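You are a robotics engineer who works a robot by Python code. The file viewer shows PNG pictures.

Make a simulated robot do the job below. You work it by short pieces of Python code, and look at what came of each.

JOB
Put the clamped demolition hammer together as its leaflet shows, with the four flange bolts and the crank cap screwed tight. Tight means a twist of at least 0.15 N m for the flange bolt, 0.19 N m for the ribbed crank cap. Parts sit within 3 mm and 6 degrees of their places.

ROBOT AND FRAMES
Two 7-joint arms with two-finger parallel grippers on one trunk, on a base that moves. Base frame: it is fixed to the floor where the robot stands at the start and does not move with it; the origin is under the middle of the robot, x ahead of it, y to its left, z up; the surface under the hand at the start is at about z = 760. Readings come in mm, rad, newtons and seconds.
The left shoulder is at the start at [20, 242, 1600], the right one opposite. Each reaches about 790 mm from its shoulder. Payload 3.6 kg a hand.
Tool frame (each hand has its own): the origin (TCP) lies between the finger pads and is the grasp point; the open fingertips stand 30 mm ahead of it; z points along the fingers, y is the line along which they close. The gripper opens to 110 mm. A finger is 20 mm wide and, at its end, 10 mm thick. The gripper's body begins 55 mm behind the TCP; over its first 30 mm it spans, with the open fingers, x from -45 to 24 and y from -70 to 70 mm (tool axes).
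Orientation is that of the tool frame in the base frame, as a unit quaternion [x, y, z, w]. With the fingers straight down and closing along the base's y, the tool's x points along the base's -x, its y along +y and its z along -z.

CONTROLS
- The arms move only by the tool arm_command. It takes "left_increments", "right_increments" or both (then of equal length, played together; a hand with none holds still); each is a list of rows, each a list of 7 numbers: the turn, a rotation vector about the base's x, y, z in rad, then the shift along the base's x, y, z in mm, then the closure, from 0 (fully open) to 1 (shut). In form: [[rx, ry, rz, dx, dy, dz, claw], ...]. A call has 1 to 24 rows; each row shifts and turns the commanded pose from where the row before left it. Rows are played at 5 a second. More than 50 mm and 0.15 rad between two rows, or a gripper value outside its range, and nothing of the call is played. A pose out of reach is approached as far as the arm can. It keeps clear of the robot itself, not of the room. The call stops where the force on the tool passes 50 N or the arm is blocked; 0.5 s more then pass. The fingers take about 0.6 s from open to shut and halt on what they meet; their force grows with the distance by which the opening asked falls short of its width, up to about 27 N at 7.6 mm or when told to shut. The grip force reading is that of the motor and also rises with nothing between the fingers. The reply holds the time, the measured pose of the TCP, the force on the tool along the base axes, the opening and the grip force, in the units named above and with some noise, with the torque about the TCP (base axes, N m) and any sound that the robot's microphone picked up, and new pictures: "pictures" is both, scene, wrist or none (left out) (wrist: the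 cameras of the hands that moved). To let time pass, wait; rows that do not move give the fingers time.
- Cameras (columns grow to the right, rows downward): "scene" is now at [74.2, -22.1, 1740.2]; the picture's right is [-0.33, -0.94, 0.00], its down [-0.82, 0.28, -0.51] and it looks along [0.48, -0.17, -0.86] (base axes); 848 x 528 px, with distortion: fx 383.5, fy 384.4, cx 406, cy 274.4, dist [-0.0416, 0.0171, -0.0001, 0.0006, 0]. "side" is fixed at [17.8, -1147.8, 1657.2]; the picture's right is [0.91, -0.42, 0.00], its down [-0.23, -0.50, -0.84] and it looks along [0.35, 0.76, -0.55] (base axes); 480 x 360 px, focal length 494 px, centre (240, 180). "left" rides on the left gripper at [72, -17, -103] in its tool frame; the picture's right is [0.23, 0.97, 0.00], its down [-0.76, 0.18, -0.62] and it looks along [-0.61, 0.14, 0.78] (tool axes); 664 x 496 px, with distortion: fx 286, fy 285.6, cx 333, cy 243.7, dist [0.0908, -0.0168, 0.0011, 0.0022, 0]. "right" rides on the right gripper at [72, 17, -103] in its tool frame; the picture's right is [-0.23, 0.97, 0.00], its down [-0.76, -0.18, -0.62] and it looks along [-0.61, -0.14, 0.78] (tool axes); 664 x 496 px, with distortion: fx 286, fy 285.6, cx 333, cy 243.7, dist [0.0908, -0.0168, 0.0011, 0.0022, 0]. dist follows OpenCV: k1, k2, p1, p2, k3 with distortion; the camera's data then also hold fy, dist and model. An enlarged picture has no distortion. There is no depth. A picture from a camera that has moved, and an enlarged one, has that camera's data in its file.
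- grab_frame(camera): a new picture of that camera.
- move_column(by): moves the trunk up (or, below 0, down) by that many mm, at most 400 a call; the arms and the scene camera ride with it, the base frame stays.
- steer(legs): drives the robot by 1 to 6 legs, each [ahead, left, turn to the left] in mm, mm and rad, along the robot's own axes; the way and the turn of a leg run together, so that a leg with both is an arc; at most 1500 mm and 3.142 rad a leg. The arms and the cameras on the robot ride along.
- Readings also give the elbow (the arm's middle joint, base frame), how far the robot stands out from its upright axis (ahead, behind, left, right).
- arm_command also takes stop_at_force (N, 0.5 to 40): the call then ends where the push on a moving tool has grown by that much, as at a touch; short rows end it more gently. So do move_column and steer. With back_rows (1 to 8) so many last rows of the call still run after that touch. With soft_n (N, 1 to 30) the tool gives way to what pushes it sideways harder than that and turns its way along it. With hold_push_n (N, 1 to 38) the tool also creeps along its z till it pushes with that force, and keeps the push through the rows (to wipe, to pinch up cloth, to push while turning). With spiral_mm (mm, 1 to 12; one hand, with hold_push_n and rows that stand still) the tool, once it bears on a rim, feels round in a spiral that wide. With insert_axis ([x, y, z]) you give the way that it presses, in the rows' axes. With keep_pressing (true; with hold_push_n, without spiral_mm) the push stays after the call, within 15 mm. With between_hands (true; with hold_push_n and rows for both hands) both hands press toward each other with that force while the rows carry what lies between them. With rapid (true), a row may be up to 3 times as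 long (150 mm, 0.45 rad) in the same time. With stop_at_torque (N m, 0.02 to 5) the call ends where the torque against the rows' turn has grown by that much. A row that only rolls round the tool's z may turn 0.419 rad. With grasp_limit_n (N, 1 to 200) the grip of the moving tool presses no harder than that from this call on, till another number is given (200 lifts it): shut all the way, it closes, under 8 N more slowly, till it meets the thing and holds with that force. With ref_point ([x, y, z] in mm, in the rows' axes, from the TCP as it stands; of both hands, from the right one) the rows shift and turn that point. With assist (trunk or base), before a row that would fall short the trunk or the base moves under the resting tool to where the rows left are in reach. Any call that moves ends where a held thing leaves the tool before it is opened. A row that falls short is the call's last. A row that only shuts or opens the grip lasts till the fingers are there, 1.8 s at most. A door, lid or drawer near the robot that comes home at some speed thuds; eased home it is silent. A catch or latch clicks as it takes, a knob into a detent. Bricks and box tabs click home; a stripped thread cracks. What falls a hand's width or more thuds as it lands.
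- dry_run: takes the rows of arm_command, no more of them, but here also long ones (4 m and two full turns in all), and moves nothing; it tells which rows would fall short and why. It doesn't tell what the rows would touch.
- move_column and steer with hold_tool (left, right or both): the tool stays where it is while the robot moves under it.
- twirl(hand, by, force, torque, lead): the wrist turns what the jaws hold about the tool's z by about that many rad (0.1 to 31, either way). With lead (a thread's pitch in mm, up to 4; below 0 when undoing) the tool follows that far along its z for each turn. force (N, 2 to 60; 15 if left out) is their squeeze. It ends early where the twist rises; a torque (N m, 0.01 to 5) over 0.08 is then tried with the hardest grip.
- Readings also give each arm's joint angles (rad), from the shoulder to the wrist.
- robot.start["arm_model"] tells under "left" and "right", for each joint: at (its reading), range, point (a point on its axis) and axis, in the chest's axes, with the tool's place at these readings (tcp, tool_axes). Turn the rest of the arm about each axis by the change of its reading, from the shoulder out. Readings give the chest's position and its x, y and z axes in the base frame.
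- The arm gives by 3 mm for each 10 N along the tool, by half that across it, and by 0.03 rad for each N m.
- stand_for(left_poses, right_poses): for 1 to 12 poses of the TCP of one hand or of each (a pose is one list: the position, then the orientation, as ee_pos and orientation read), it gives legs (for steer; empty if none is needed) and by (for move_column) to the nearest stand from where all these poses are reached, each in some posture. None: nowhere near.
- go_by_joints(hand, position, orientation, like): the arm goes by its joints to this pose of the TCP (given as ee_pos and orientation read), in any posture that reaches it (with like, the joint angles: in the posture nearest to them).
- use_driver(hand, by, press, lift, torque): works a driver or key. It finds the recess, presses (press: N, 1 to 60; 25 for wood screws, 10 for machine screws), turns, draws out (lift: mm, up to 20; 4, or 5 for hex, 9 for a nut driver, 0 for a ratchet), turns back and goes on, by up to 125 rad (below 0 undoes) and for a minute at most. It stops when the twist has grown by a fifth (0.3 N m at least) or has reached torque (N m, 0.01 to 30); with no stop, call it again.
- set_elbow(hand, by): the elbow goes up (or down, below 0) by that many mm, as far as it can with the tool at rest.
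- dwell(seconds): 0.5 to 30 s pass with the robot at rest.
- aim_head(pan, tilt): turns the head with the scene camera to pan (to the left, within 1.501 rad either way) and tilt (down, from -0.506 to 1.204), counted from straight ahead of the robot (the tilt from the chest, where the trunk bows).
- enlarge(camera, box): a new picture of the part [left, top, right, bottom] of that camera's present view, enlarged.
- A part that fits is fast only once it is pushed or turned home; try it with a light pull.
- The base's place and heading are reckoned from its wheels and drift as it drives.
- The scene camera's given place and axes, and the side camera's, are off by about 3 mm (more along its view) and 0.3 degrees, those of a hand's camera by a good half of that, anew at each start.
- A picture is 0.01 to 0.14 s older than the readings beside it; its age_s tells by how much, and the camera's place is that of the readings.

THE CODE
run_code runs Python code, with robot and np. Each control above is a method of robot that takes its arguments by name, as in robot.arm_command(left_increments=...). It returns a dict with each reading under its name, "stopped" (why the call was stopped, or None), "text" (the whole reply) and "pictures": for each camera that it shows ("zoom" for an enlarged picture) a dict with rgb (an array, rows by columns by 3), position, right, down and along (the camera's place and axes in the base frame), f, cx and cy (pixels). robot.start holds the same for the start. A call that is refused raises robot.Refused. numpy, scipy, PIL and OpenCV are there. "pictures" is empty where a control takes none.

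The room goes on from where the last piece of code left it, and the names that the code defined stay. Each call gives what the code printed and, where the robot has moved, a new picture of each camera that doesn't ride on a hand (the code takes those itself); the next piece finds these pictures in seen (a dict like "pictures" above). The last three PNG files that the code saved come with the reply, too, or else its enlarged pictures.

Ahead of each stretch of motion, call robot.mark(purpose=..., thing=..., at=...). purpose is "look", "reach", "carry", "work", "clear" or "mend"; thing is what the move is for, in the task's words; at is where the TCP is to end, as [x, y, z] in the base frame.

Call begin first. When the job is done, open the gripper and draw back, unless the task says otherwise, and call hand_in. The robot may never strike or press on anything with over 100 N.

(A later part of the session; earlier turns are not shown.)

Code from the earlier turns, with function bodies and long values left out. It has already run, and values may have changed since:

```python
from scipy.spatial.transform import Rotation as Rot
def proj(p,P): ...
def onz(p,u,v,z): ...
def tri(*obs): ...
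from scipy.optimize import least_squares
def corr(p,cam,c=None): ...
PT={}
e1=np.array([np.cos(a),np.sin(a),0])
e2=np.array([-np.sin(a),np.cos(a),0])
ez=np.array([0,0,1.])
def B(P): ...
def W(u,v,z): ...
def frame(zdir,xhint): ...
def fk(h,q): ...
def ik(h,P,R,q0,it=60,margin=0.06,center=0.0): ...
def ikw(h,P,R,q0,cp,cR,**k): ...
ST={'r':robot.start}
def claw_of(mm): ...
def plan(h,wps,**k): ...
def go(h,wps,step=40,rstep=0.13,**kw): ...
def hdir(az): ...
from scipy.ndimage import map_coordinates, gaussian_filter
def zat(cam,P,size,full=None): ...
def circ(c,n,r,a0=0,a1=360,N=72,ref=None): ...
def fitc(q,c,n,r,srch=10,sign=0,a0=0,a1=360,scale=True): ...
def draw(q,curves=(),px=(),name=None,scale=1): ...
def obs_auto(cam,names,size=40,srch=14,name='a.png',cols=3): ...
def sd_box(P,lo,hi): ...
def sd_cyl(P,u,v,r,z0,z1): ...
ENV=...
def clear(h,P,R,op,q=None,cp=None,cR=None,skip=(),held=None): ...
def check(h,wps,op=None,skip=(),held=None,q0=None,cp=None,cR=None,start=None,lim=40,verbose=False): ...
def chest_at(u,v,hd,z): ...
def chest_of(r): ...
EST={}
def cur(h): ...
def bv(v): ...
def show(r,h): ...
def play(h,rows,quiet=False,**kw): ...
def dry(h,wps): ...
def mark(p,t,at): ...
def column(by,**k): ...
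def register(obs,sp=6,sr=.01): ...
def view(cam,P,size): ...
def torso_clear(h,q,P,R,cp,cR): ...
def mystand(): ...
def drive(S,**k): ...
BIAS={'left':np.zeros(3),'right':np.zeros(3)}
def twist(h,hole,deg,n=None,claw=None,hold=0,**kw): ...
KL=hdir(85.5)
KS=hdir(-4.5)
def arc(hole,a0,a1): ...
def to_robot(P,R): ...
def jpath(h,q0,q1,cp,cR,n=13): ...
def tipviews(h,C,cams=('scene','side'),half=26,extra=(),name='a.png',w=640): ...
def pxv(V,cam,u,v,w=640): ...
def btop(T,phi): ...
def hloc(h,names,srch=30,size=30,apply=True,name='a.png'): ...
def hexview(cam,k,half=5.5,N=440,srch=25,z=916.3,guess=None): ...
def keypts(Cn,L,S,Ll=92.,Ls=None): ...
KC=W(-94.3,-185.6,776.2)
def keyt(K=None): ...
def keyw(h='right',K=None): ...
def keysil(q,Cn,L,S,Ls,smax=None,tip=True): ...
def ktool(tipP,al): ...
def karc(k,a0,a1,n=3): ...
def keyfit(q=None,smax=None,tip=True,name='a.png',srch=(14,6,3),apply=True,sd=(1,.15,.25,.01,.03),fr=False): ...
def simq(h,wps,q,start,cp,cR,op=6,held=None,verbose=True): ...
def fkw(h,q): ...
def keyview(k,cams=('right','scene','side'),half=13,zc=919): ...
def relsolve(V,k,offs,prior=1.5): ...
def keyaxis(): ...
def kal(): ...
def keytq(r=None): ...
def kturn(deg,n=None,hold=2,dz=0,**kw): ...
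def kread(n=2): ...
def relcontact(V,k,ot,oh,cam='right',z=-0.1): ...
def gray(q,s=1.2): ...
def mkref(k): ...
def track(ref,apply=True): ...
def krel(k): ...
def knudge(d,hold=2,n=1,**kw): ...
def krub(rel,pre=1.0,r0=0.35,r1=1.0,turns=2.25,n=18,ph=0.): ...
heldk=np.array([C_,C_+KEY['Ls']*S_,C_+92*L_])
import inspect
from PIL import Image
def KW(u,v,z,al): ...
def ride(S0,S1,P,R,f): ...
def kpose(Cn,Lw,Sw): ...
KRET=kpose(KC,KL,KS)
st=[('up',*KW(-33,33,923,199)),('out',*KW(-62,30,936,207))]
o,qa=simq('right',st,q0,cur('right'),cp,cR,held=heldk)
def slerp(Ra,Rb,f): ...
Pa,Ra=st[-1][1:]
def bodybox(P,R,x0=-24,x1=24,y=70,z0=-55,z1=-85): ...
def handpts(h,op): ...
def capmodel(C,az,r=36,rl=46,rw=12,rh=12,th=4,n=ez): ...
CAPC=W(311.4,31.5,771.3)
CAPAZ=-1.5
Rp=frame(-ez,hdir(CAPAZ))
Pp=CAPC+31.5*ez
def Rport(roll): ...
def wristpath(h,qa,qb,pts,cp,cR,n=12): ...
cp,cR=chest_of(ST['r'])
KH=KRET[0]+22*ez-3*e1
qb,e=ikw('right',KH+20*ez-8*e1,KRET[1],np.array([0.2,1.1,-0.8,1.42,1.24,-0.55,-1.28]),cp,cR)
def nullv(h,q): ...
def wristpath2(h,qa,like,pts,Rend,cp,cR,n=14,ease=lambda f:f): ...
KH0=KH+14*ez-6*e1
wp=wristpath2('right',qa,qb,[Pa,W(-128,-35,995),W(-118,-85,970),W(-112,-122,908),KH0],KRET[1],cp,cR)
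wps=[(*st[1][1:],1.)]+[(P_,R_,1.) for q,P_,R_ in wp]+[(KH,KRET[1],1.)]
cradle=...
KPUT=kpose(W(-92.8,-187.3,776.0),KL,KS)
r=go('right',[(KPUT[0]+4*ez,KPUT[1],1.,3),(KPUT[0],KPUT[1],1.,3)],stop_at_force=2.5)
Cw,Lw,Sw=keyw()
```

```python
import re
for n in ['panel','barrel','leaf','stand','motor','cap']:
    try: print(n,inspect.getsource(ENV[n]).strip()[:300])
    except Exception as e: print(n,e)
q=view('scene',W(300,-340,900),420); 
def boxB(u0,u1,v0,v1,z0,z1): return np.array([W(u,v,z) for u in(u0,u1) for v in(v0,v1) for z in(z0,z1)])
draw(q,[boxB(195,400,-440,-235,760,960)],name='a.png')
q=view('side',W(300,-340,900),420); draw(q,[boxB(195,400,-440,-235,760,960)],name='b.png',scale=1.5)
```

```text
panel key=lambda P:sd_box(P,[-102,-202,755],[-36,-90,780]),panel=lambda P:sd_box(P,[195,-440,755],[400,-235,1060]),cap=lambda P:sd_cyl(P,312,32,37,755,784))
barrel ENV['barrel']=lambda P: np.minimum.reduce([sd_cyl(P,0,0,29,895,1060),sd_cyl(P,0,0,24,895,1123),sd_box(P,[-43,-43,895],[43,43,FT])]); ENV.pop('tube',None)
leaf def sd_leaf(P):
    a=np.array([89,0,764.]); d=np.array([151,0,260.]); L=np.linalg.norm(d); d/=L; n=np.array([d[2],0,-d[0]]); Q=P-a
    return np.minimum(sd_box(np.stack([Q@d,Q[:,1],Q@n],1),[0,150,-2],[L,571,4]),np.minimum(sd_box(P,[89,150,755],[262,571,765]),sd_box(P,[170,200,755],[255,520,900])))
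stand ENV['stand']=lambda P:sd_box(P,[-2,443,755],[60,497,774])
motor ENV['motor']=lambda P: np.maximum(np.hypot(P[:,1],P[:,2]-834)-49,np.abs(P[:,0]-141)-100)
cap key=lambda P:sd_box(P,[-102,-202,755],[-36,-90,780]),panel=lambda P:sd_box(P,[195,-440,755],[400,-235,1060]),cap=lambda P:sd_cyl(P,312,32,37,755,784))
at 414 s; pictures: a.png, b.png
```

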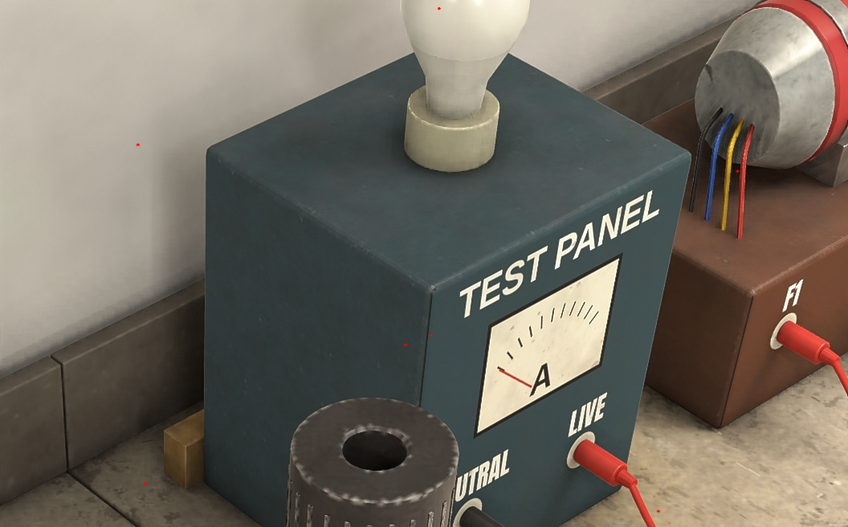

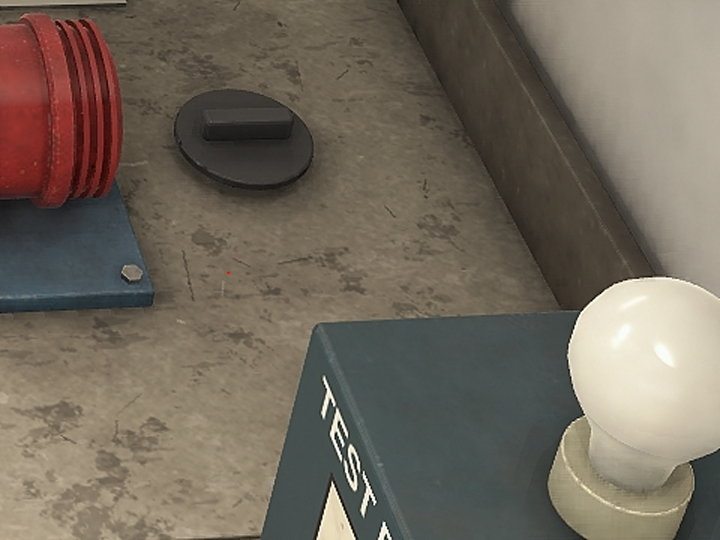

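```python
q1=view('scene',W(300,-340,900),420); q2=view('side',W(300,-340,900),420)
X,res=tri((q1,431,289),(q2,318/1.5,325/1.5)); print(B(X),res); zt=X[2]
print(B(onz(q1,208,151,zt)),B(onz(q1,690,154,zt)),B(onz(q1,450,152,zt)))
ENV['panel']=lambda P:np.minimum(sd_box(P,[B(X)[0]-3,-480,755],[400,B(X)[1]+3,zt+3]),sd_cyl(P,*B(onz(q1,450,152,zt))[:2],35,zt,zt+130))
pc=B(X).copy(); pb=B(onz(q1,450,152,zt)).copy()
ENV['panel']=lambda P:np.minimum(sd_box(P,[pc[0]-3,-480,755],[400,pc[1]+3,pc[2]+3]),sd_cyl(P,pb[0],pb[1],35,pc[2],pc[2]+130))
cp,cR=chest_of(ST['r']); q0=np.array(ST['r']['right_joint angles']); P0,R0=cur('right'); S0=mystand()
def trial(SP,zc,Pr_,Rr_,verbose=True):
    o,q1=simq('right',[('back',P0-35*R0.apply([0,0,1]),R0),('ride',Pr_,Rr_)],q0,(P0,R0),cp,cR,op=25,verbose=verbose)
    worst=(1e9,)
    for f in np.linspace(0,1,13):
        P_,R_,pf=ride(S0,SP,Pr_,Rr_,f); D=R_*Rr_.inv(); c_=(P_+D.apply(cp-Pr_),D.as_matrix()@cR)
        w=clear('right',P_,R_,25,q1,*c_)[0]; worst=min(worst,w+(round(f,2),))
    print('ride',worst,'ends',B(P_).round(),bv(R_.as_matrix()[:,0]).round(2))
    q=q1; worst=(1e9,)
    for z in np.linspace(1341,zc,5):
        c_=chest_at(*SP,z); Pz=P_+(z-1341)*ez; q,e=ikw('right',Pz,R_,q,*c_); worst=min(worst,clear('right',Pz,R_,25,q,*c_)[0])
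    print('column',worst)
    o,q2=simq('right',[('mid',W(305,0,880),Rp),('hov',Pp+40*ez,Rp),('pick',Pp,Rp)],q,(Pz,R_),*c_,op=25,verbose=verbose)
    return q2
for SP,zc in [((-360,70,33),1230),((-355,60,30),1230),((-355,60,36),1260)]:
    print(SP,zc); trial(SP,zc,W(-100,-140,1010),frame(-ez,hdir(-75)))
```

```text
[ 222.5 -262.   957.9] [0.3, 0.3]
[ 375.9 -259.8  957.9] [ 221.8 -437.1  957.9] [ 298.7 -349.2  957.9]
(-360, 70, 33) 1230
back      e 0.000 torso  216 mg 1.03 st 0.25 [ 0.61  1.18 -1.47  1.34  1.16 -0.21 -1.14] (76, 'body', 'table')
ride      e 0.000 torso  228 mg 0.95 st 0.13 [ 1.17  1.31 -1.47  1.56  1.88 -1.47 -1.29] (87, 'body', 'barrel')
ride (79.93077517688202, 'body', 'barrel', np.float64(0.25)) ends [ 246. -128. 1010.] [ 0.83 -0.56 -0.  ]
column (59.992157040456505, 'fing', 'motor')
mid       e 0.000 torso  230 mg 0.90 st 0.08 [ 1.26  0.94 -1.41  1.25  1.86 -1.57 -1.77] (42, 'cam', 'wall')
hov       e 0.000 torso  216 mg 1.02 st 0.07 [ 1.22  0.8  -1.42  1.07  1.81 -1.5  -1.83] (24, 'body', 'motor')
pick      e 0.000 torso  205 mg 0.90 st 0.05 [ 1.16  0.73 -1.42  0.93  1.77 -1.4  -1.92] (24, 'body', 'motor')
(-355, 60, 30) 1230
back      e 0.000 torso  216 mg 1.03 st 0.25 [ 0.61  1.18 -1.47  1.34  1.16 -0.21 -1.14] (76, 'body', 'table')
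ride      e 0.000 torso  228 mg 0.95 st 0.13 [ 1.17  1.31 -1.47  1.56  1.88 -1.47 -1.29] (87, 'body', 'barrel')
ride (63.04645883856111, 'cam', 'panel', np.float64(0.92)) ends [ 240. -169. 1010.] [ 0.8 -0.6 -0. ]
column (31.437199603827196, 'body', 'panel')
mid       e 0.000 torso  223 mg 0.89 st 0.07 [ 1.28  0.83 -1.42  1.19  1.85 -1.6  -1.76] (42, 'cam', 'wall')
hov       e 0.000 torso  207 mg 0.96 st 0.07 [ 1.24  0.68 -1.42  0.99  1.8  -1.52 -1.83] (24, 'body', 'motor')
pick      e 0.000 torso  195 mg 0.82 st 0.05 [ 1.18  0.61 -1.41  0.85  1.76 -1.43 -1.93] (24, 'body', 'motor')
(-355, 60, 36) 1260
back      e 0.000 torso  216 mg 1.03 st 0.25 [ 0.61  1.18 -1.47  1.34  1.16 -0.21 -1.14] (76, 'body', 'table')
ride      e 0.000 torso  228 mg 0.95 st 0.13 [ 1.17  1.31 -1.47  1.56  1.88 -1.47 -1.29] (87, 'body', 'barrel')
ride (76.9702999542365, 'body', 'barrel', np.float64(0.25)) ends [ 260. -106. 1010.] [ 0.86 -0.51 -0.  ]
column (54.895351962245016, 'fing', 'motor')
mid       e 0.000 torso  227 mg 0.93 st 0.09 [ 1.18  0.96 -1.44  1.22  1.82 -1.47 -1.79] (42, 'cam', 'wall')
hov       e 0.000 torso  212 mg 0.99 st 0.07 [ 1.15  0.81 -1.44  1.02  1.79 -1.4  -1.86] (24, 'body', 'motor')
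pick      e 0.000 torso  199 mg 0.83 st 0.06 [ 1.09  0.72 -1.43  0.86  1.77 -1.31 -1.97] (24, 'body', 'motor')
at 414 s; pictures: 1998_zoom.png, 2000_zoom.png
```

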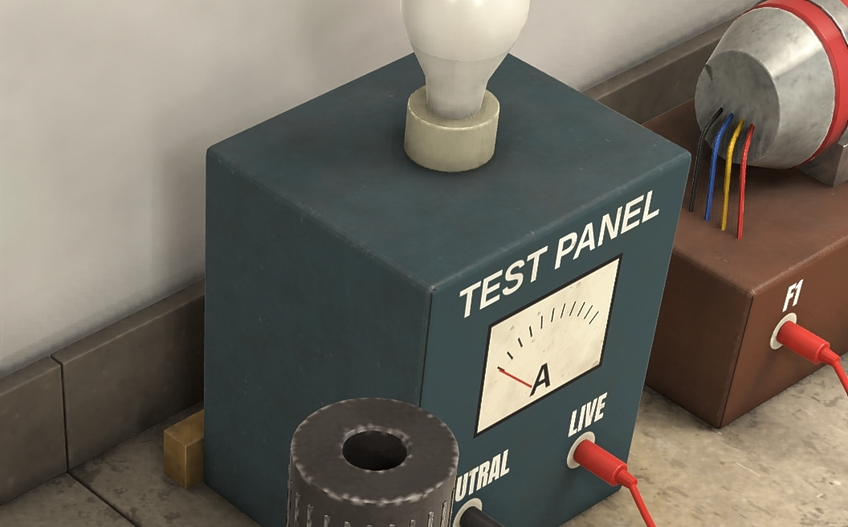

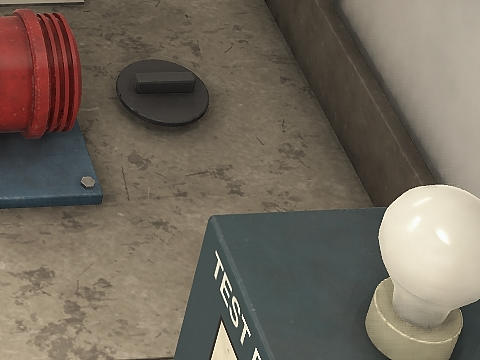

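```python
P0,R0=cur('right'); zt_=R0.apply([0,0,1])
RIDE=(W(-100,-140,1010),frame(-ez,hdir(-75)))
mark('clear','hex key',RIDE[0])
c=claw_of(11)
r=play('right',[[0,0,0,0,0,0.6,c],[0,0,0,0,0,0,c],[0,0,0,*map(float,-3*zt_),c],[0,0,0,*map(float,-9*zt_),c]],quiet=True)
if not r['stopped']:
    r=go('right',[(P0-40*zt_,R0,claw_of(20)),(*RIDE,claw_of(28))],step=42,rstep=.12)
V=tipviews('right',W(-75,-148,775),cams=('scene','side'),half=70,extra=cradle())
```

```text
right t 417.0 B [ -99.9 -139.4 1010.3] z [ 0.001  0.001 -1.   ] x [ 0.258 -0.966 -0.001] Fb [ 0.  -0.9  0.3] Tb [ 0.    0.02 -0.02] open 27.2 grip 0.0 q [ 1.1   1.31 -1.38  1.56  1.87 -1.5  -1.28] el [-371. -139. 1293.]
at 417 s; pictures: scene, side, a.png
```

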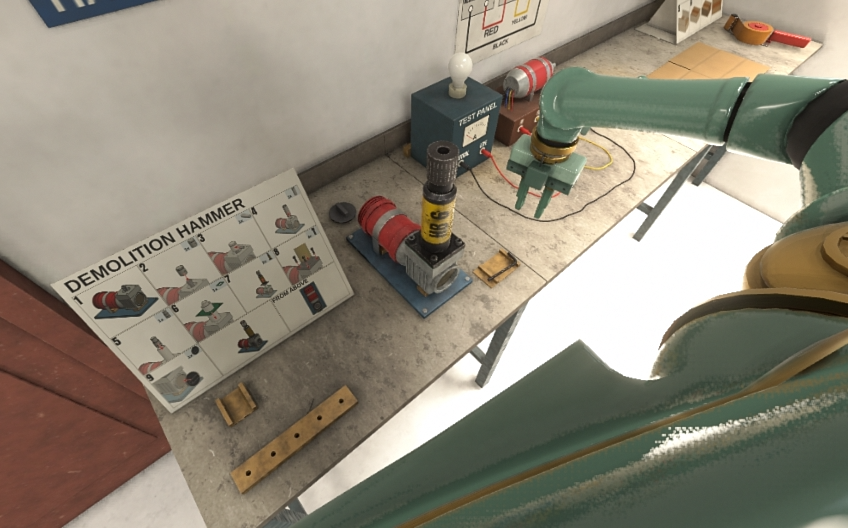

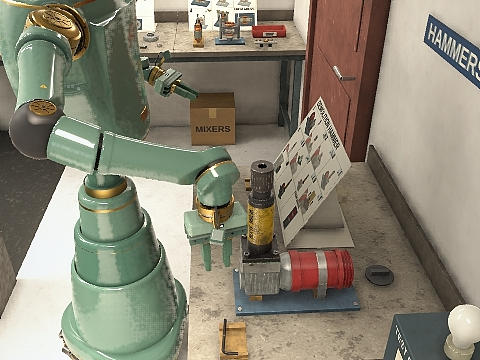

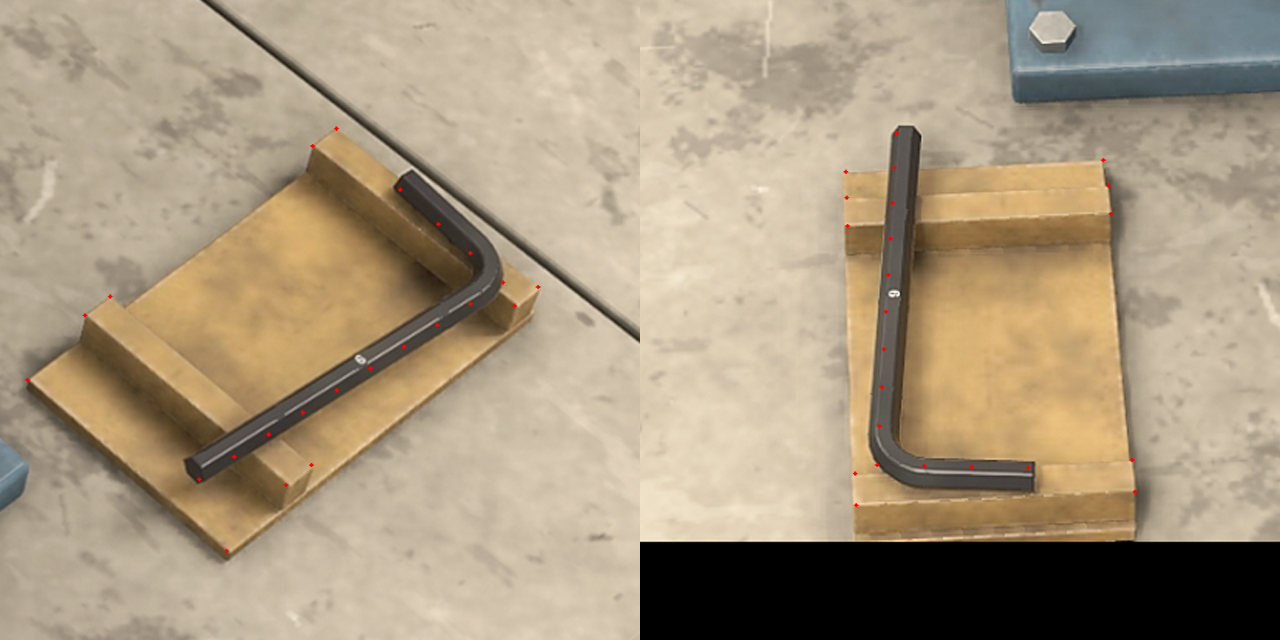

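```python
PORT=W(-47.5,0,833.5)
q1=view('scene',PORT,120); q2=view('side',PORT,120)
cur_=[circ(PORT,e1,29.5,N=36),circ(PORT,e1,36,N=36)]
draw(q1,cur_,name='a.png',scale=1.6); draw(q2,cur_,name='b.png',scale=2)
z=robot.enlarge(camera='scene',box=[130,345,240,415]); Image.fromarray(z['pictures']['zoom']['rgb']).save('c.png')
```

```text
at 417 s; pictures: a.png, b.png, c.png
```

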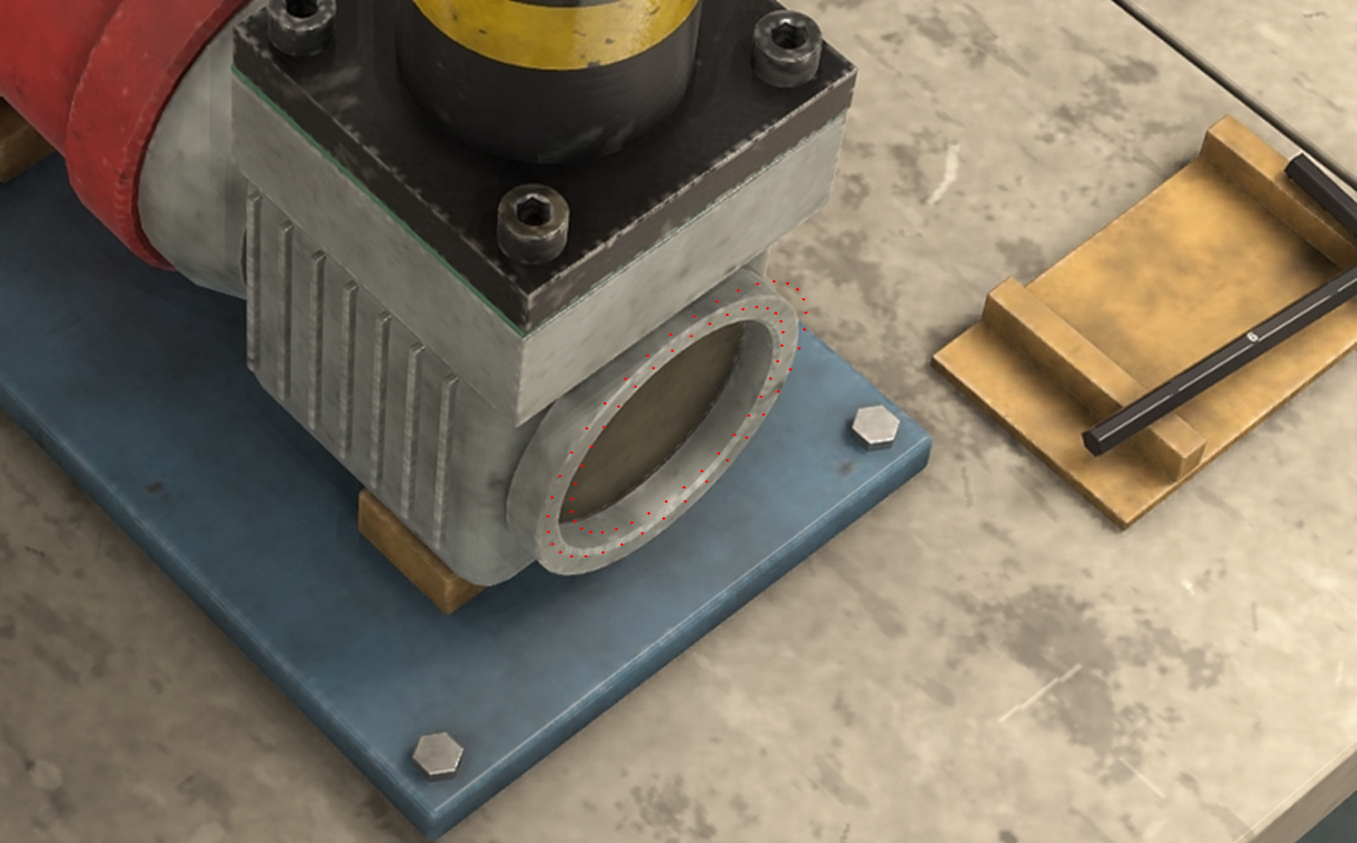

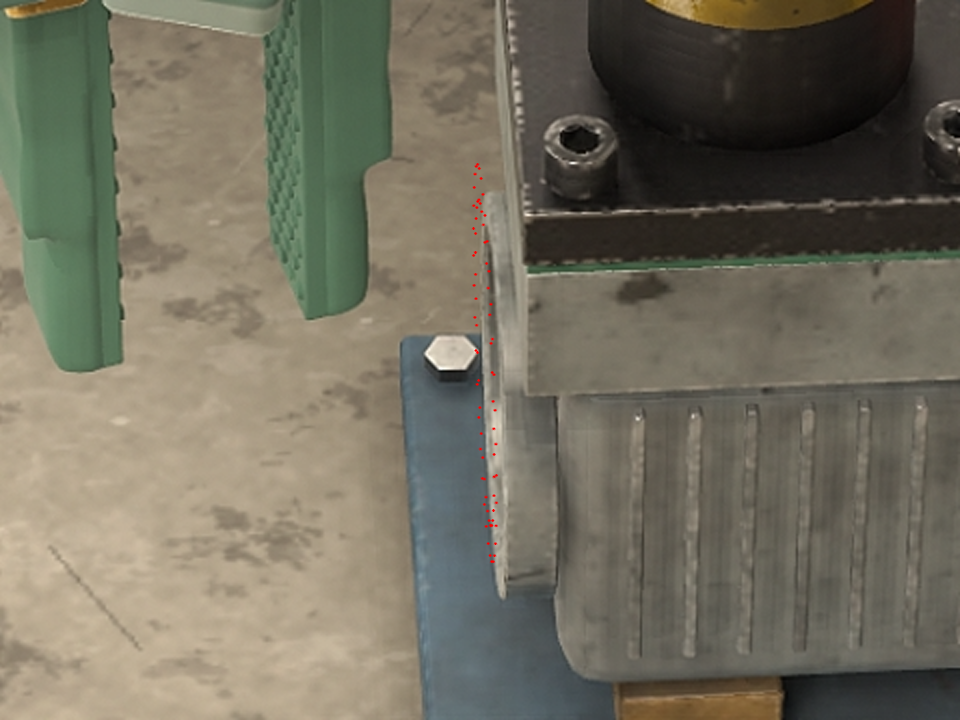

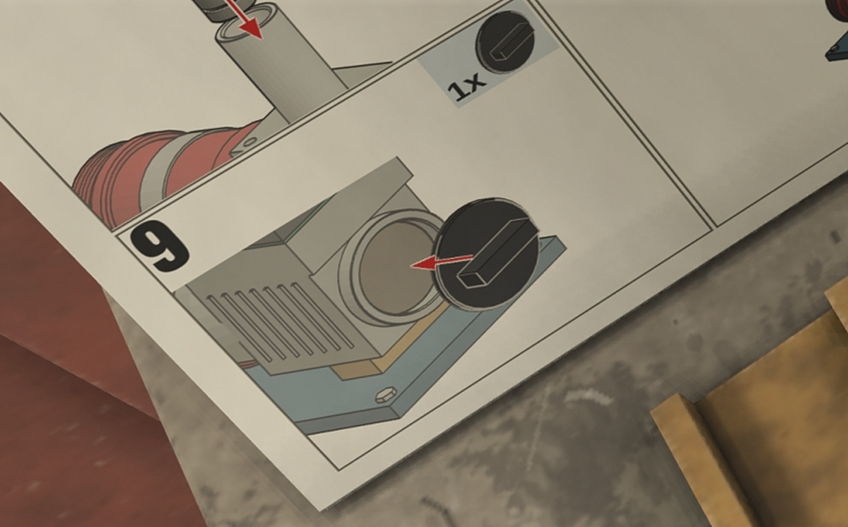

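```python
def fitring(qs,C,n,rs,free=(1,1,1),srch=(8,4,2),arcs=None,prior=(.5,1,3),fitr=True):
    """joint edge fit of concentric circles (normal n) in several pictures"""
    x=np.r_[np.zeros(3),rs]; gs=[gaussian_filter(np.asarray(q['rgb'],float),[1,1,0]) for q in qs]
    def pts(x,i,j): a=(arcs or {}).get((i,j),(0,360)); return None if a is None else circ(C+x[0]*e1+x[1]*e2+x[2]*ez,n,x[3+j],*a,N=72,ref=ez)
    for w in srch:
        T=[]
        for i,q in enumerate(qs):
            for j in range(len(rs)):
                X=pts(x,i,j)
                if X is None: continue
                uv=proj(q,X); t=np.gradient(uv,axis=0); nn=np.stack([t[:,1],-t[:,0]],1); nn/=np.linalg.norm(nn,axis=1)[:,None]; ss=np.arange(-w,w+.01,.25)
                f=lambda p: np.stack([map_coordinates(gs[i][...,c],[p[:,1],p[:,0]],order=1,mode='nearest') for c in range(3)],1)
                G=np.array([np.abs(f(uv+(s+1)*nn)-f(uv+(s-1)*nn)).mean(1)*(1-.3*(s/w)**2) for s in ss]); k=G.argmax(0); T.append((i,j,uv+ss[k][:,None]*nn,nn,np.clip(G.max(0),0,15)/15))
        res=lambda y: np.concatenate([wt*((proj(qs[i],pts(y,i,j))-tg)*nn).sum(1)/3 for i,j,tg,nn,wt in T]+[y[:3]/np.array(prior),(y[3:]-rs)/(3 if fitr else .01)])
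        s=least_squares(res,x,loss='soft_l1',f_scale=.25); x=s.x
    Cn=C+x[0]*e1+x[1]*e2+x[2]*ez; print('centre',B(Cn),'r',x[3:].round(2),'rms',(3*np.sqrt(np.mean(s.fun**2))).round(2)); return Cn,x[3:],T
PORT,rs,T=fitring([q1],W(-46,0,829),e1,[29.5,36],prior=(.1,1,3))
cur_=[circ(PORT,e1,r_,N=48) for r_ in rs]+[circ(PORT+10*e1,e1,rs[0],N=24)]
draw(q1,cur_,name='a.png',scale=3); draw(q2,cur_,name='b.png',scale=2)
Image.open('a.png').crop((900,450,1600,1150)).save('a.png')
```

```text
centre [-46.    0.6 826.7] r [29.98 37.13] rms 0.65
at 417 s; pictures: b.png, a.png
```

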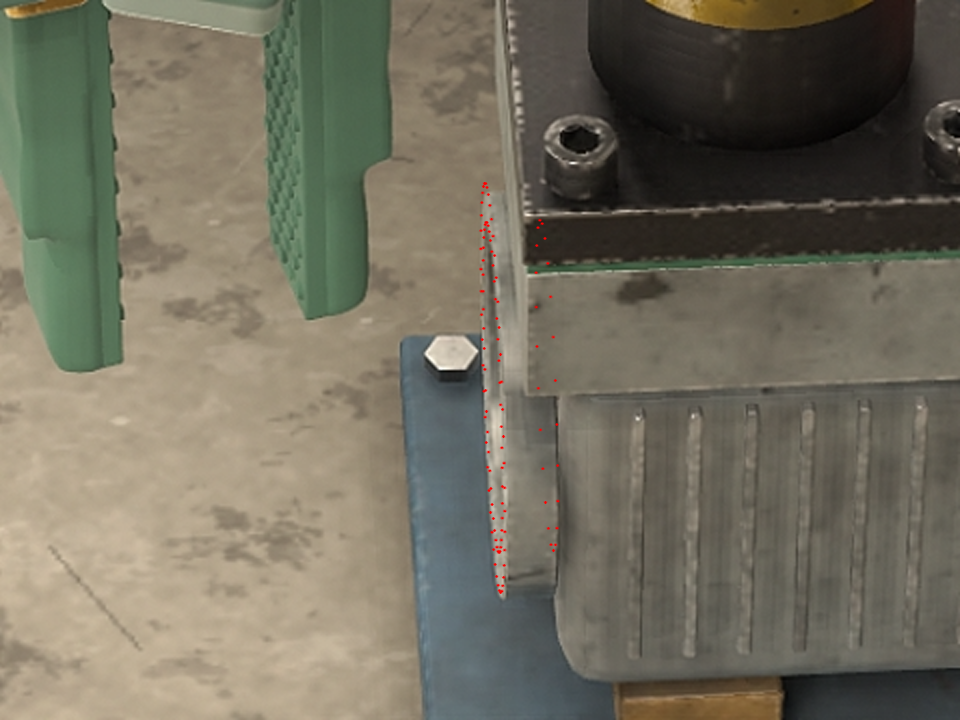

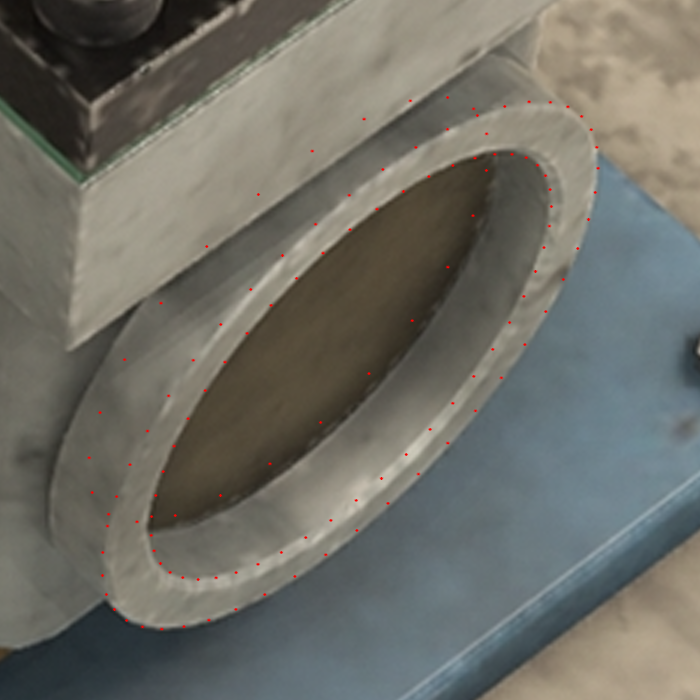

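```python
PORT=W(-46,0.3,826.5)
SP=(-366,72,34); S0=mystand(); Pr_,Rr_=cur('right'); cp,cR=chest_of(ST['r']); q1=np.array(ST['r']['right_joint angles']); Pl,Rl=cur('left')
worst=(1e9,); legd=1e9; umax=-1e9
for f in np.linspace(0,1,21):
    P_,R_,pf=ride(S0,SP,Pr_,Rr_,f); D=R_*Rr_.inv(); c_=(P_+D.apply(cp-Pr_),D.as_matrix()@cR)
    worst=min(worst,clear('right',P_,R_,28,q1,*c_)[0],clear('left',*ride(S0,SP,Pl,Rl,f)[:2],20)[0]); b=B(pf); legd=min(legd,np.hypot(b[0]+135,b[1]+175),np.hypot(b[0]+135,b[1]-559)); umax=max(umax,b[0])
print(worst,legd,umax,B(P_))
if worst[0]>50 and legd>310:
    mark('reach','ribbed crank cap',P_)
    r=drive(SP)
    if not r['stopped']:
        mark('reach','ribbed crank cap',P_-105*ez)
        r=column(-105); show(r,'right'); show(r,'left')
```

```text
(76.71735451333932, 'body', 'barrel') 327.0884436968081 -366.0 [ 242.9 -114.4 1010.3]
stand [-366.2   63.    33.6] None []
chest [148.4, -173.6, 1238.3] None []
right t 422.0 B [ 242.2 -119.2  906.5] z [-0.002  0.004 -1.   ] x [ 0.84  -0.543 -0.004] Fb [ 0.6  0.1 -0.4] Tb [-0.03  0.02 -0.03] open 27.2 grip 0.0 q [ 0.77  1.34 -0.94  1.65  1.83 -1.58 -1.24] el [  46. -302. 1172.] 
left t 422.0 B [-367.2  440.8  895.8] z [ 0.878  0.333 -0.343] x [0.321 0.119 0.939] Fb [ 0.7  0.1 -0.1] Tb [ 0.01 -0.03  0.01] open 19.6 grip 0.0 q [-1.09  0.2   0.32  2.31  2.19 -0.36  1.42] el [-722.  201. 1101.]
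at 422 s; pictures: scene, side
```

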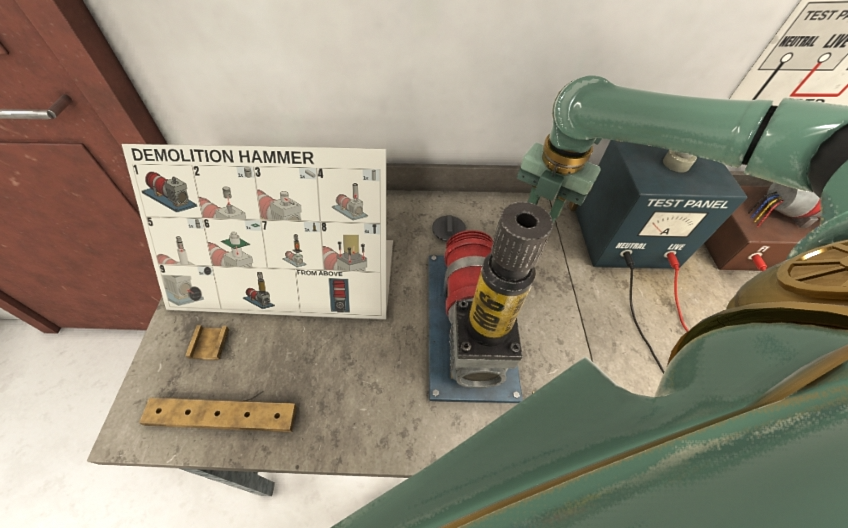

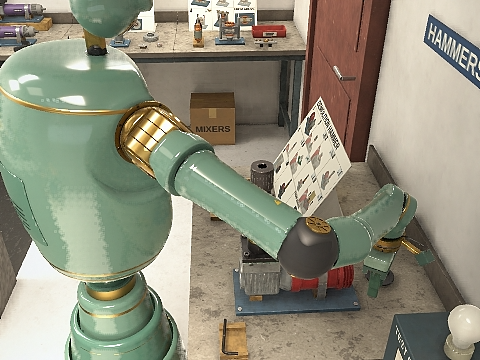

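```python
o=obs_auto('scene',['boltL','boltR','tNL','tNR'],srch=40,size=50,name='b.png')
q1=view('scene',CAPC,110); draw(q1,capmodel(CAPC,CAPAZ,rw=10,rh=13),name='a.png')
```

```text
scene boltL off [ -2.2 -10.9] r 4.91 rms 0.88 px/mm 4.0
scene boltR off [ -4.5 -14.3] r 4.84 rms 0.8 px/mm 4.0
scene tNL off [ -4.3 -12. ] r 3.28 rms 0.73 px/mm 4.8
scene tNR off [ -6.2 -14.7] r 3.31 rms 0.88 px/mm 4.8
at 422 s; pictures: b.png, a.png
```

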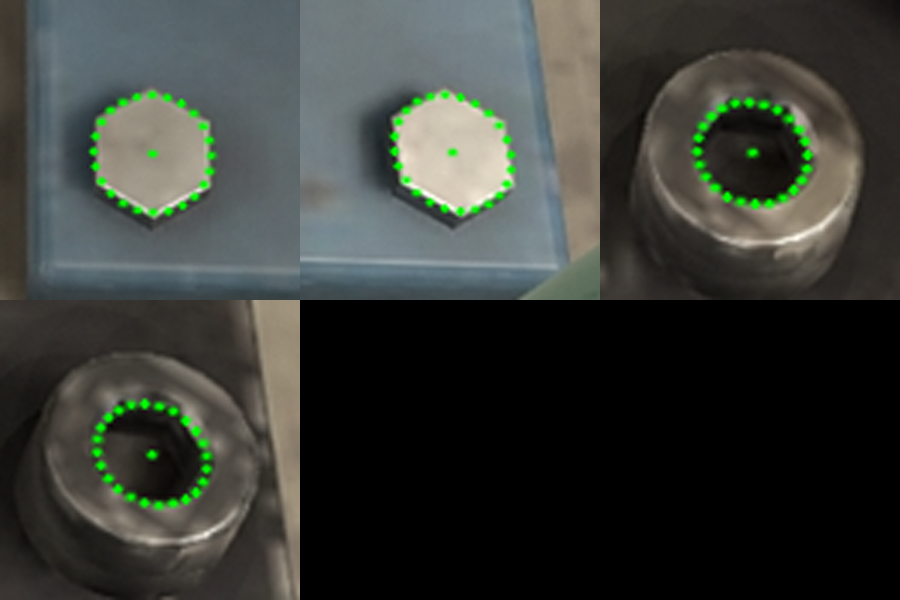

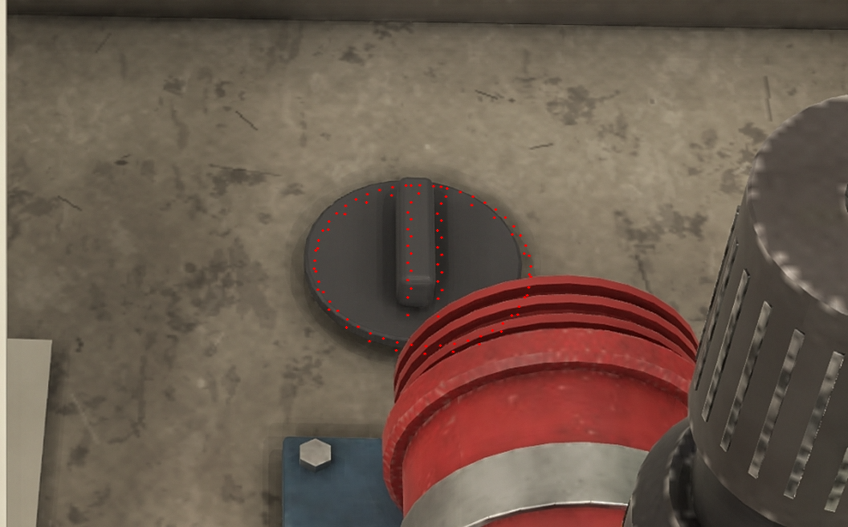

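```python
zc_=zat('scene',CAPC,110); qc=corr(zc_,'scene'); c,s,e,uv=fitc(qc,CAPC-0.8*ez,ez,36.3,16,a0=-100,a1=150,scale=False); print(c-proj(qc,CAPC-0.8*ez),e)
register([(a,b,PT[n],u,v) for a,b,n,u,v,_ in o]+[('scene',zc_,CAPC-0.8*ez,*c)])
for h in BIAS: BIAS[h]=np.zeros(3)
EST.clear(); print(mystand())
q1=view('scene',CAPC,110); draw(q1,capmodel(CAPC,CAPAZ,rw=10,rh=13),name='b.png')
cp,cR=chest_of(ST['r']); q0=np.array(ST['r']['right_joint angles'])
wps=[(W(298,-20,885),Rot.from_rotvec(-.1*ez)*Rp,claw_of(28)),(Pp+40*ez,Rp,claw_of(28)),(Pp,Rp,claw_of(28))]
check('right',wps,op=28,lim=70,verbose=True); dry('right',wps)
P,R=cur('right'); V=tipviews('right',P+R.apply([0,0,15]),cams=('side',),half=45)
```

```text
[-9.523 -6.376] 0.595496494264457
drift [-1.931  2.407] -0.39022240044899 jit [-0.   0.1  0.3] res [-0.3  0.3 -0.   0.2 -0.  -0.5  0.3 -0.   0.   0.1]
(np.float64(-369.0), np.float64(64.7), np.float64(33.226017808442286))
0 [ 248.2 -106.2  903.2] [ 0.8   1.27 -0.94  1.59  1.82 -1.63 -1.29] el [  42. -299. 1159.] 
4 [285.6 -41.4 889.5] [ 0.93  1.01 -0.94  1.35  1.76 -1.76 -1.56] el [  72. -232. 1122.] 
8 [308.   18.6 853.4] [ 1.    0.76 -0.96  1.05  1.63 -1.72 -1.8 ] el [  85. -158. 1097.] 
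ik err 0.000 q [ 0.99  0.62 -0.97  0.82  1.53 -1.56 -1.98]
   ('fing', 'cap') (-11.2, [311.0, 32.0, 803.0])
   ('fing', 'table') (13.3, [311.0, 32.0, 803.0])
   ('fing', 'motor') (21.5, [267.0, -74.0, 896.0])
   ('body', 'motor') (23.8, [311.0, 32.0, 803.0])
   ('upper', 'barrel') (33.7, [311.0, 32.0, 803.0])
   ('cam', 'wall') (35.1, [311.0, 32.0, 841.0])
   ('wrist', 'motor') (36.5, [311.0, 32.0, 803.0])
   ('fing', 'plate') (54.8, [311.0, 32.0, 803.0])
3 every row is in reach
at 422 s; pictures: scene, side, b.png, a.png
```

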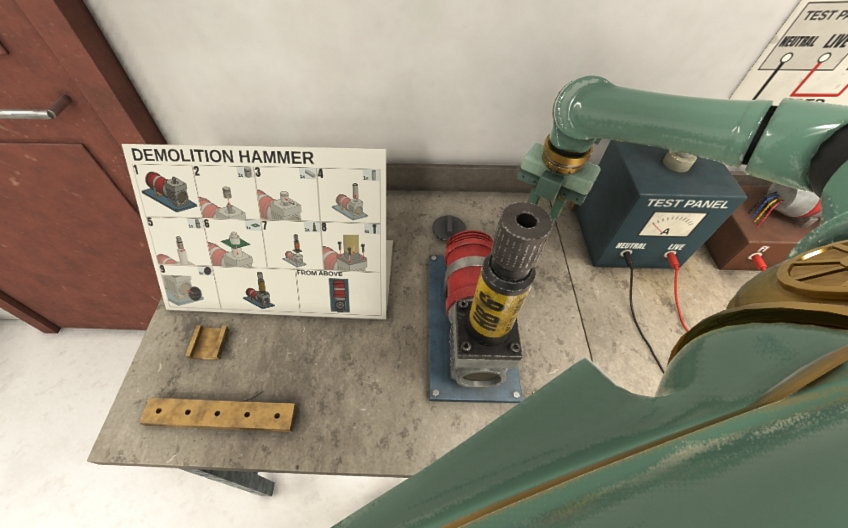

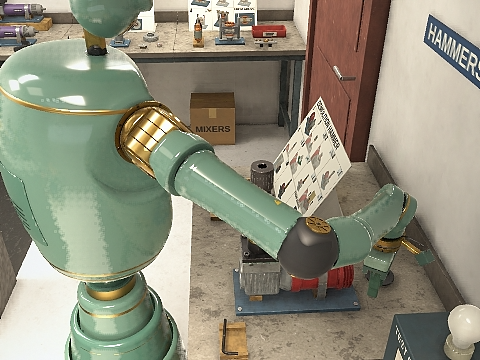

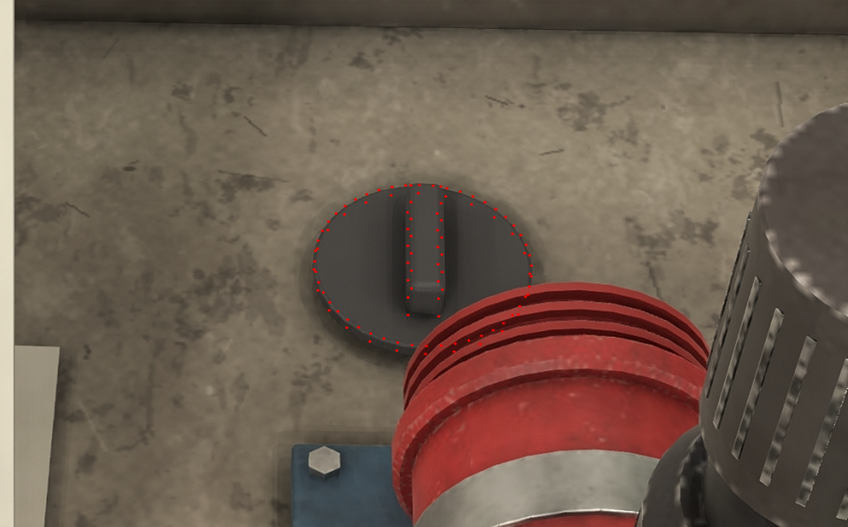

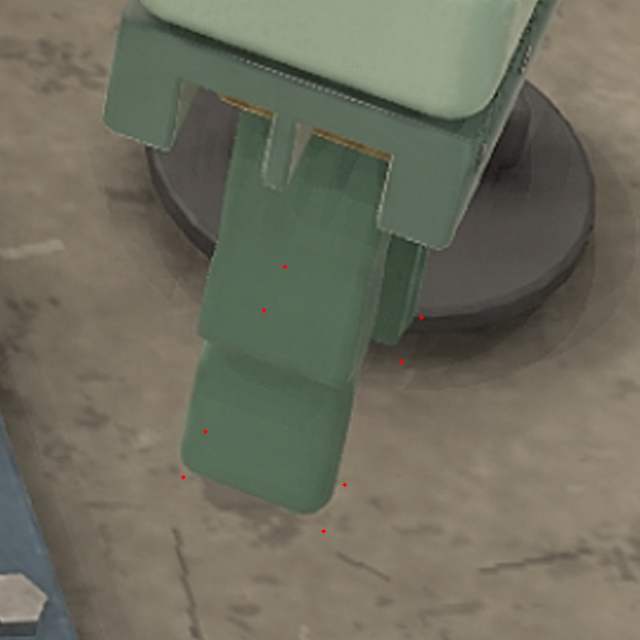

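```python
mark('reach','ribbed crank cap',Pp)
wps=[(W(300,-45,893),Rot.from_rotvec(-.22*ez)*Rp,claw_of(28)),(W(311,24,852),Rp,claw_of(26)),(Pp+24*ez,Rp,claw_of(26),2)]
check('right',wps,op=28,lim=45)
r=play('right',plan('right',wps,step=32,rstep=.12)+[[0,0,0,0,0,0,claw_of(26)]])
cp,cR=chest_of(r); print(clear('right',*cur('right'),26,np.array(r['right_joint angles']),cp,cR)[:5])
V=tipviews('right',CAPC+12*ez,cams=('right','scene','side'),half=48,extra=capmodel(CAPC,CAPAZ,rw=10,rh=13)[::2])
```

```text
ik err 0.000 q [ 1.    0.67 -0.97  0.91  1.57 -1.64 -1.91]
   ('fing', 'cap') (12.8, [311.0, 32.0, 827.0])
   ('body', 'motor') (23.4, [311.0, 25.0, 850.0])
   ('fing', 'motor') (27.9, [273.0, -80.0, 899.0])
   ('cam', 'wall') (35.1, [311.0, 32.0, 827.0])
   ('fing', 'table') (37.3, [311.0, 32.0, 827.0])
   ('upper', 'barrel') (43.3, [311.0, 32.0, 827.0])
right t 424.1 B [311.4  32.3 825.9] z [ 0.001 -0.    -1.   ] x [ 1.    -0.026  0.001] Fb [ 0.5 -0.  -0.8] Tb [ 0.01  0.02 -0.02] open 26.4 grip 0.0 q [ 1.    0.67 -0.96  0.92  1.56 -1.64 -1.9 ] el [  95. -125. 1084.] 
[(11.857669763022159, 'fing', 'cap'), (23.65976733648563, 'body', 'motor'), (35.26431764217676, 'cam', 'wall'), (36.35766976302216, 'fing', 'table'), (43.41933820603431, 'upper', 'barrel')]
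at 424 s; pictures: scene, side, a.png
```

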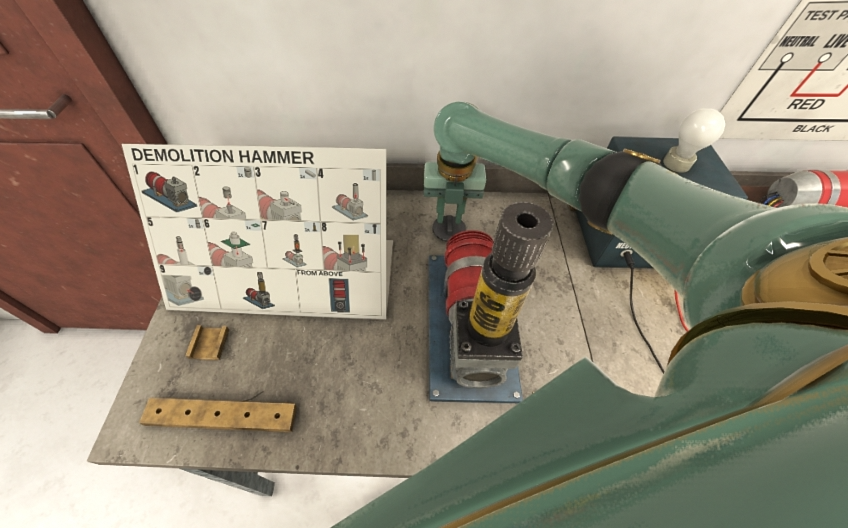

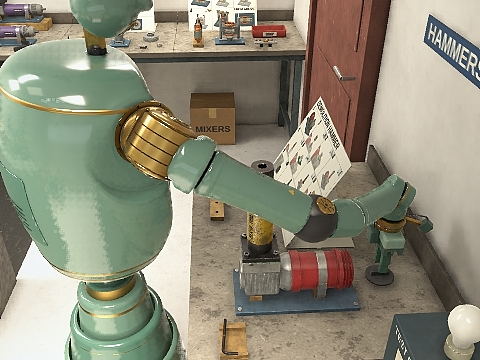

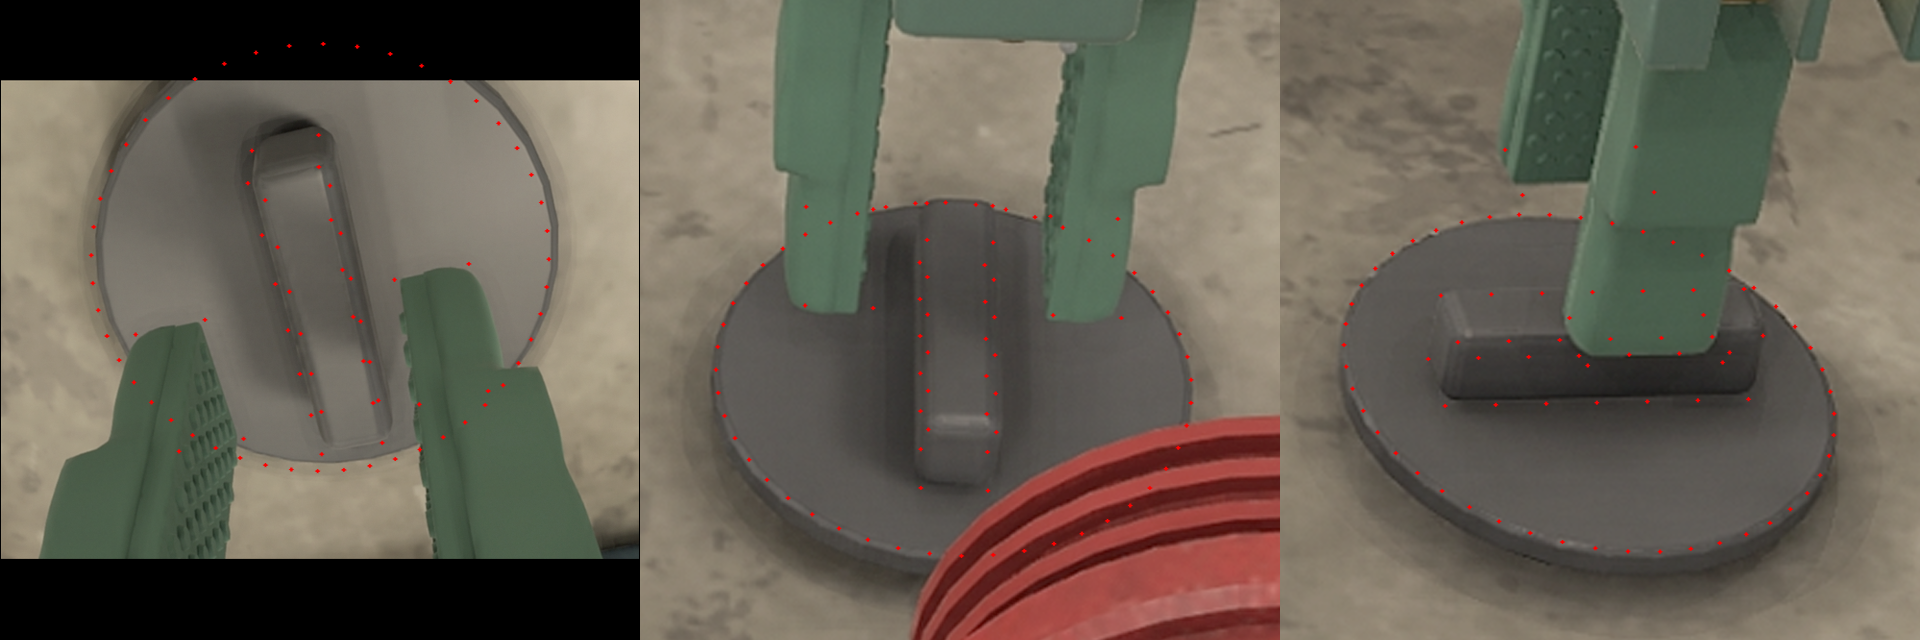

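```python
qh=view('right',CAPC,150)
Cn,rs,T=fitring([qh],CAPC-0.8*ez,ez,[36.3],prior=(3,3,.5),fitr=False,srch=(12,5,2),arcs=None) if False else (None,None,None)
def ringfit_h(q,C,n,r,ref,arcs,srch=(14,6,3),sign=0):
    """edge points of a circle's arcs -> rays"""
    g=gaussian_filter(np.asarray(q['rgb'],float),[1,1,0]); x=np.zeros(3)
    pts=lambda y: np.vstack([circ(C+y,n,r,a,b,N=int((b-a)/4),ref=ref) for a,b in arcs])
    for w in srch:
        X=pts(x); uv=proj(q,X); nn=proj(q,X+.3*(X-C-x)/r)-uv; t=proj(q,X+np.cross(n,X-C-x)*.01)-uv; t/=np.linalg.norm(t,axis=1)[:,None]; nn=nn-t*(nn*t).sum(1)[:,None]; nn/=np.linalg.norm(nn,axis=1)[:,None]; ss=np.arange(-w,w+.01,.25)
        f=lambda p: np.stack([map_coordinates(g[...,c],[p[:,1],p[:,0]],order=1,mode='nearest') for c in range(3)],1)
        D=np.array([f(uv+(s+1)*nn)-f(uv+(s-1)*nn) for s in ss]); G=np.abs(D).mean(2) if sign==0 else sign*D.mean(2); k=G.argmax(0); tg=uv+ss[k][:,None]*nn; wt=np.clip(G.max(0),0,12)/12
        s=least_squares(lambda y:np.r_[wt*((proj(q,pts(y))-tg)*nn).sum(1)/3,y/4],x,loss='soft_l1',f_scale=.25); x=s.x
    return x,tg,3*np.sqrt(np.mean(s.fun**2))
x,tg,e=ringfit_h(qh,CAPC-1.0*ez,ez,36.4,e1,[(-100,100),(165,195)],sign=1); print(bv(x).round(2),e)
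draw(qh,[circ(CAPC-1*ez+x,ez,36.4,N=72)]+capmodel(CAPC+x,CAPAZ,rw=12,rh=12)[2:],px=[tg],name='a.png',scale=2)
```

```text
[ 1.74 -1.48  0.31] 1.0895847431523455
at 424 s; pictures: a.png
```

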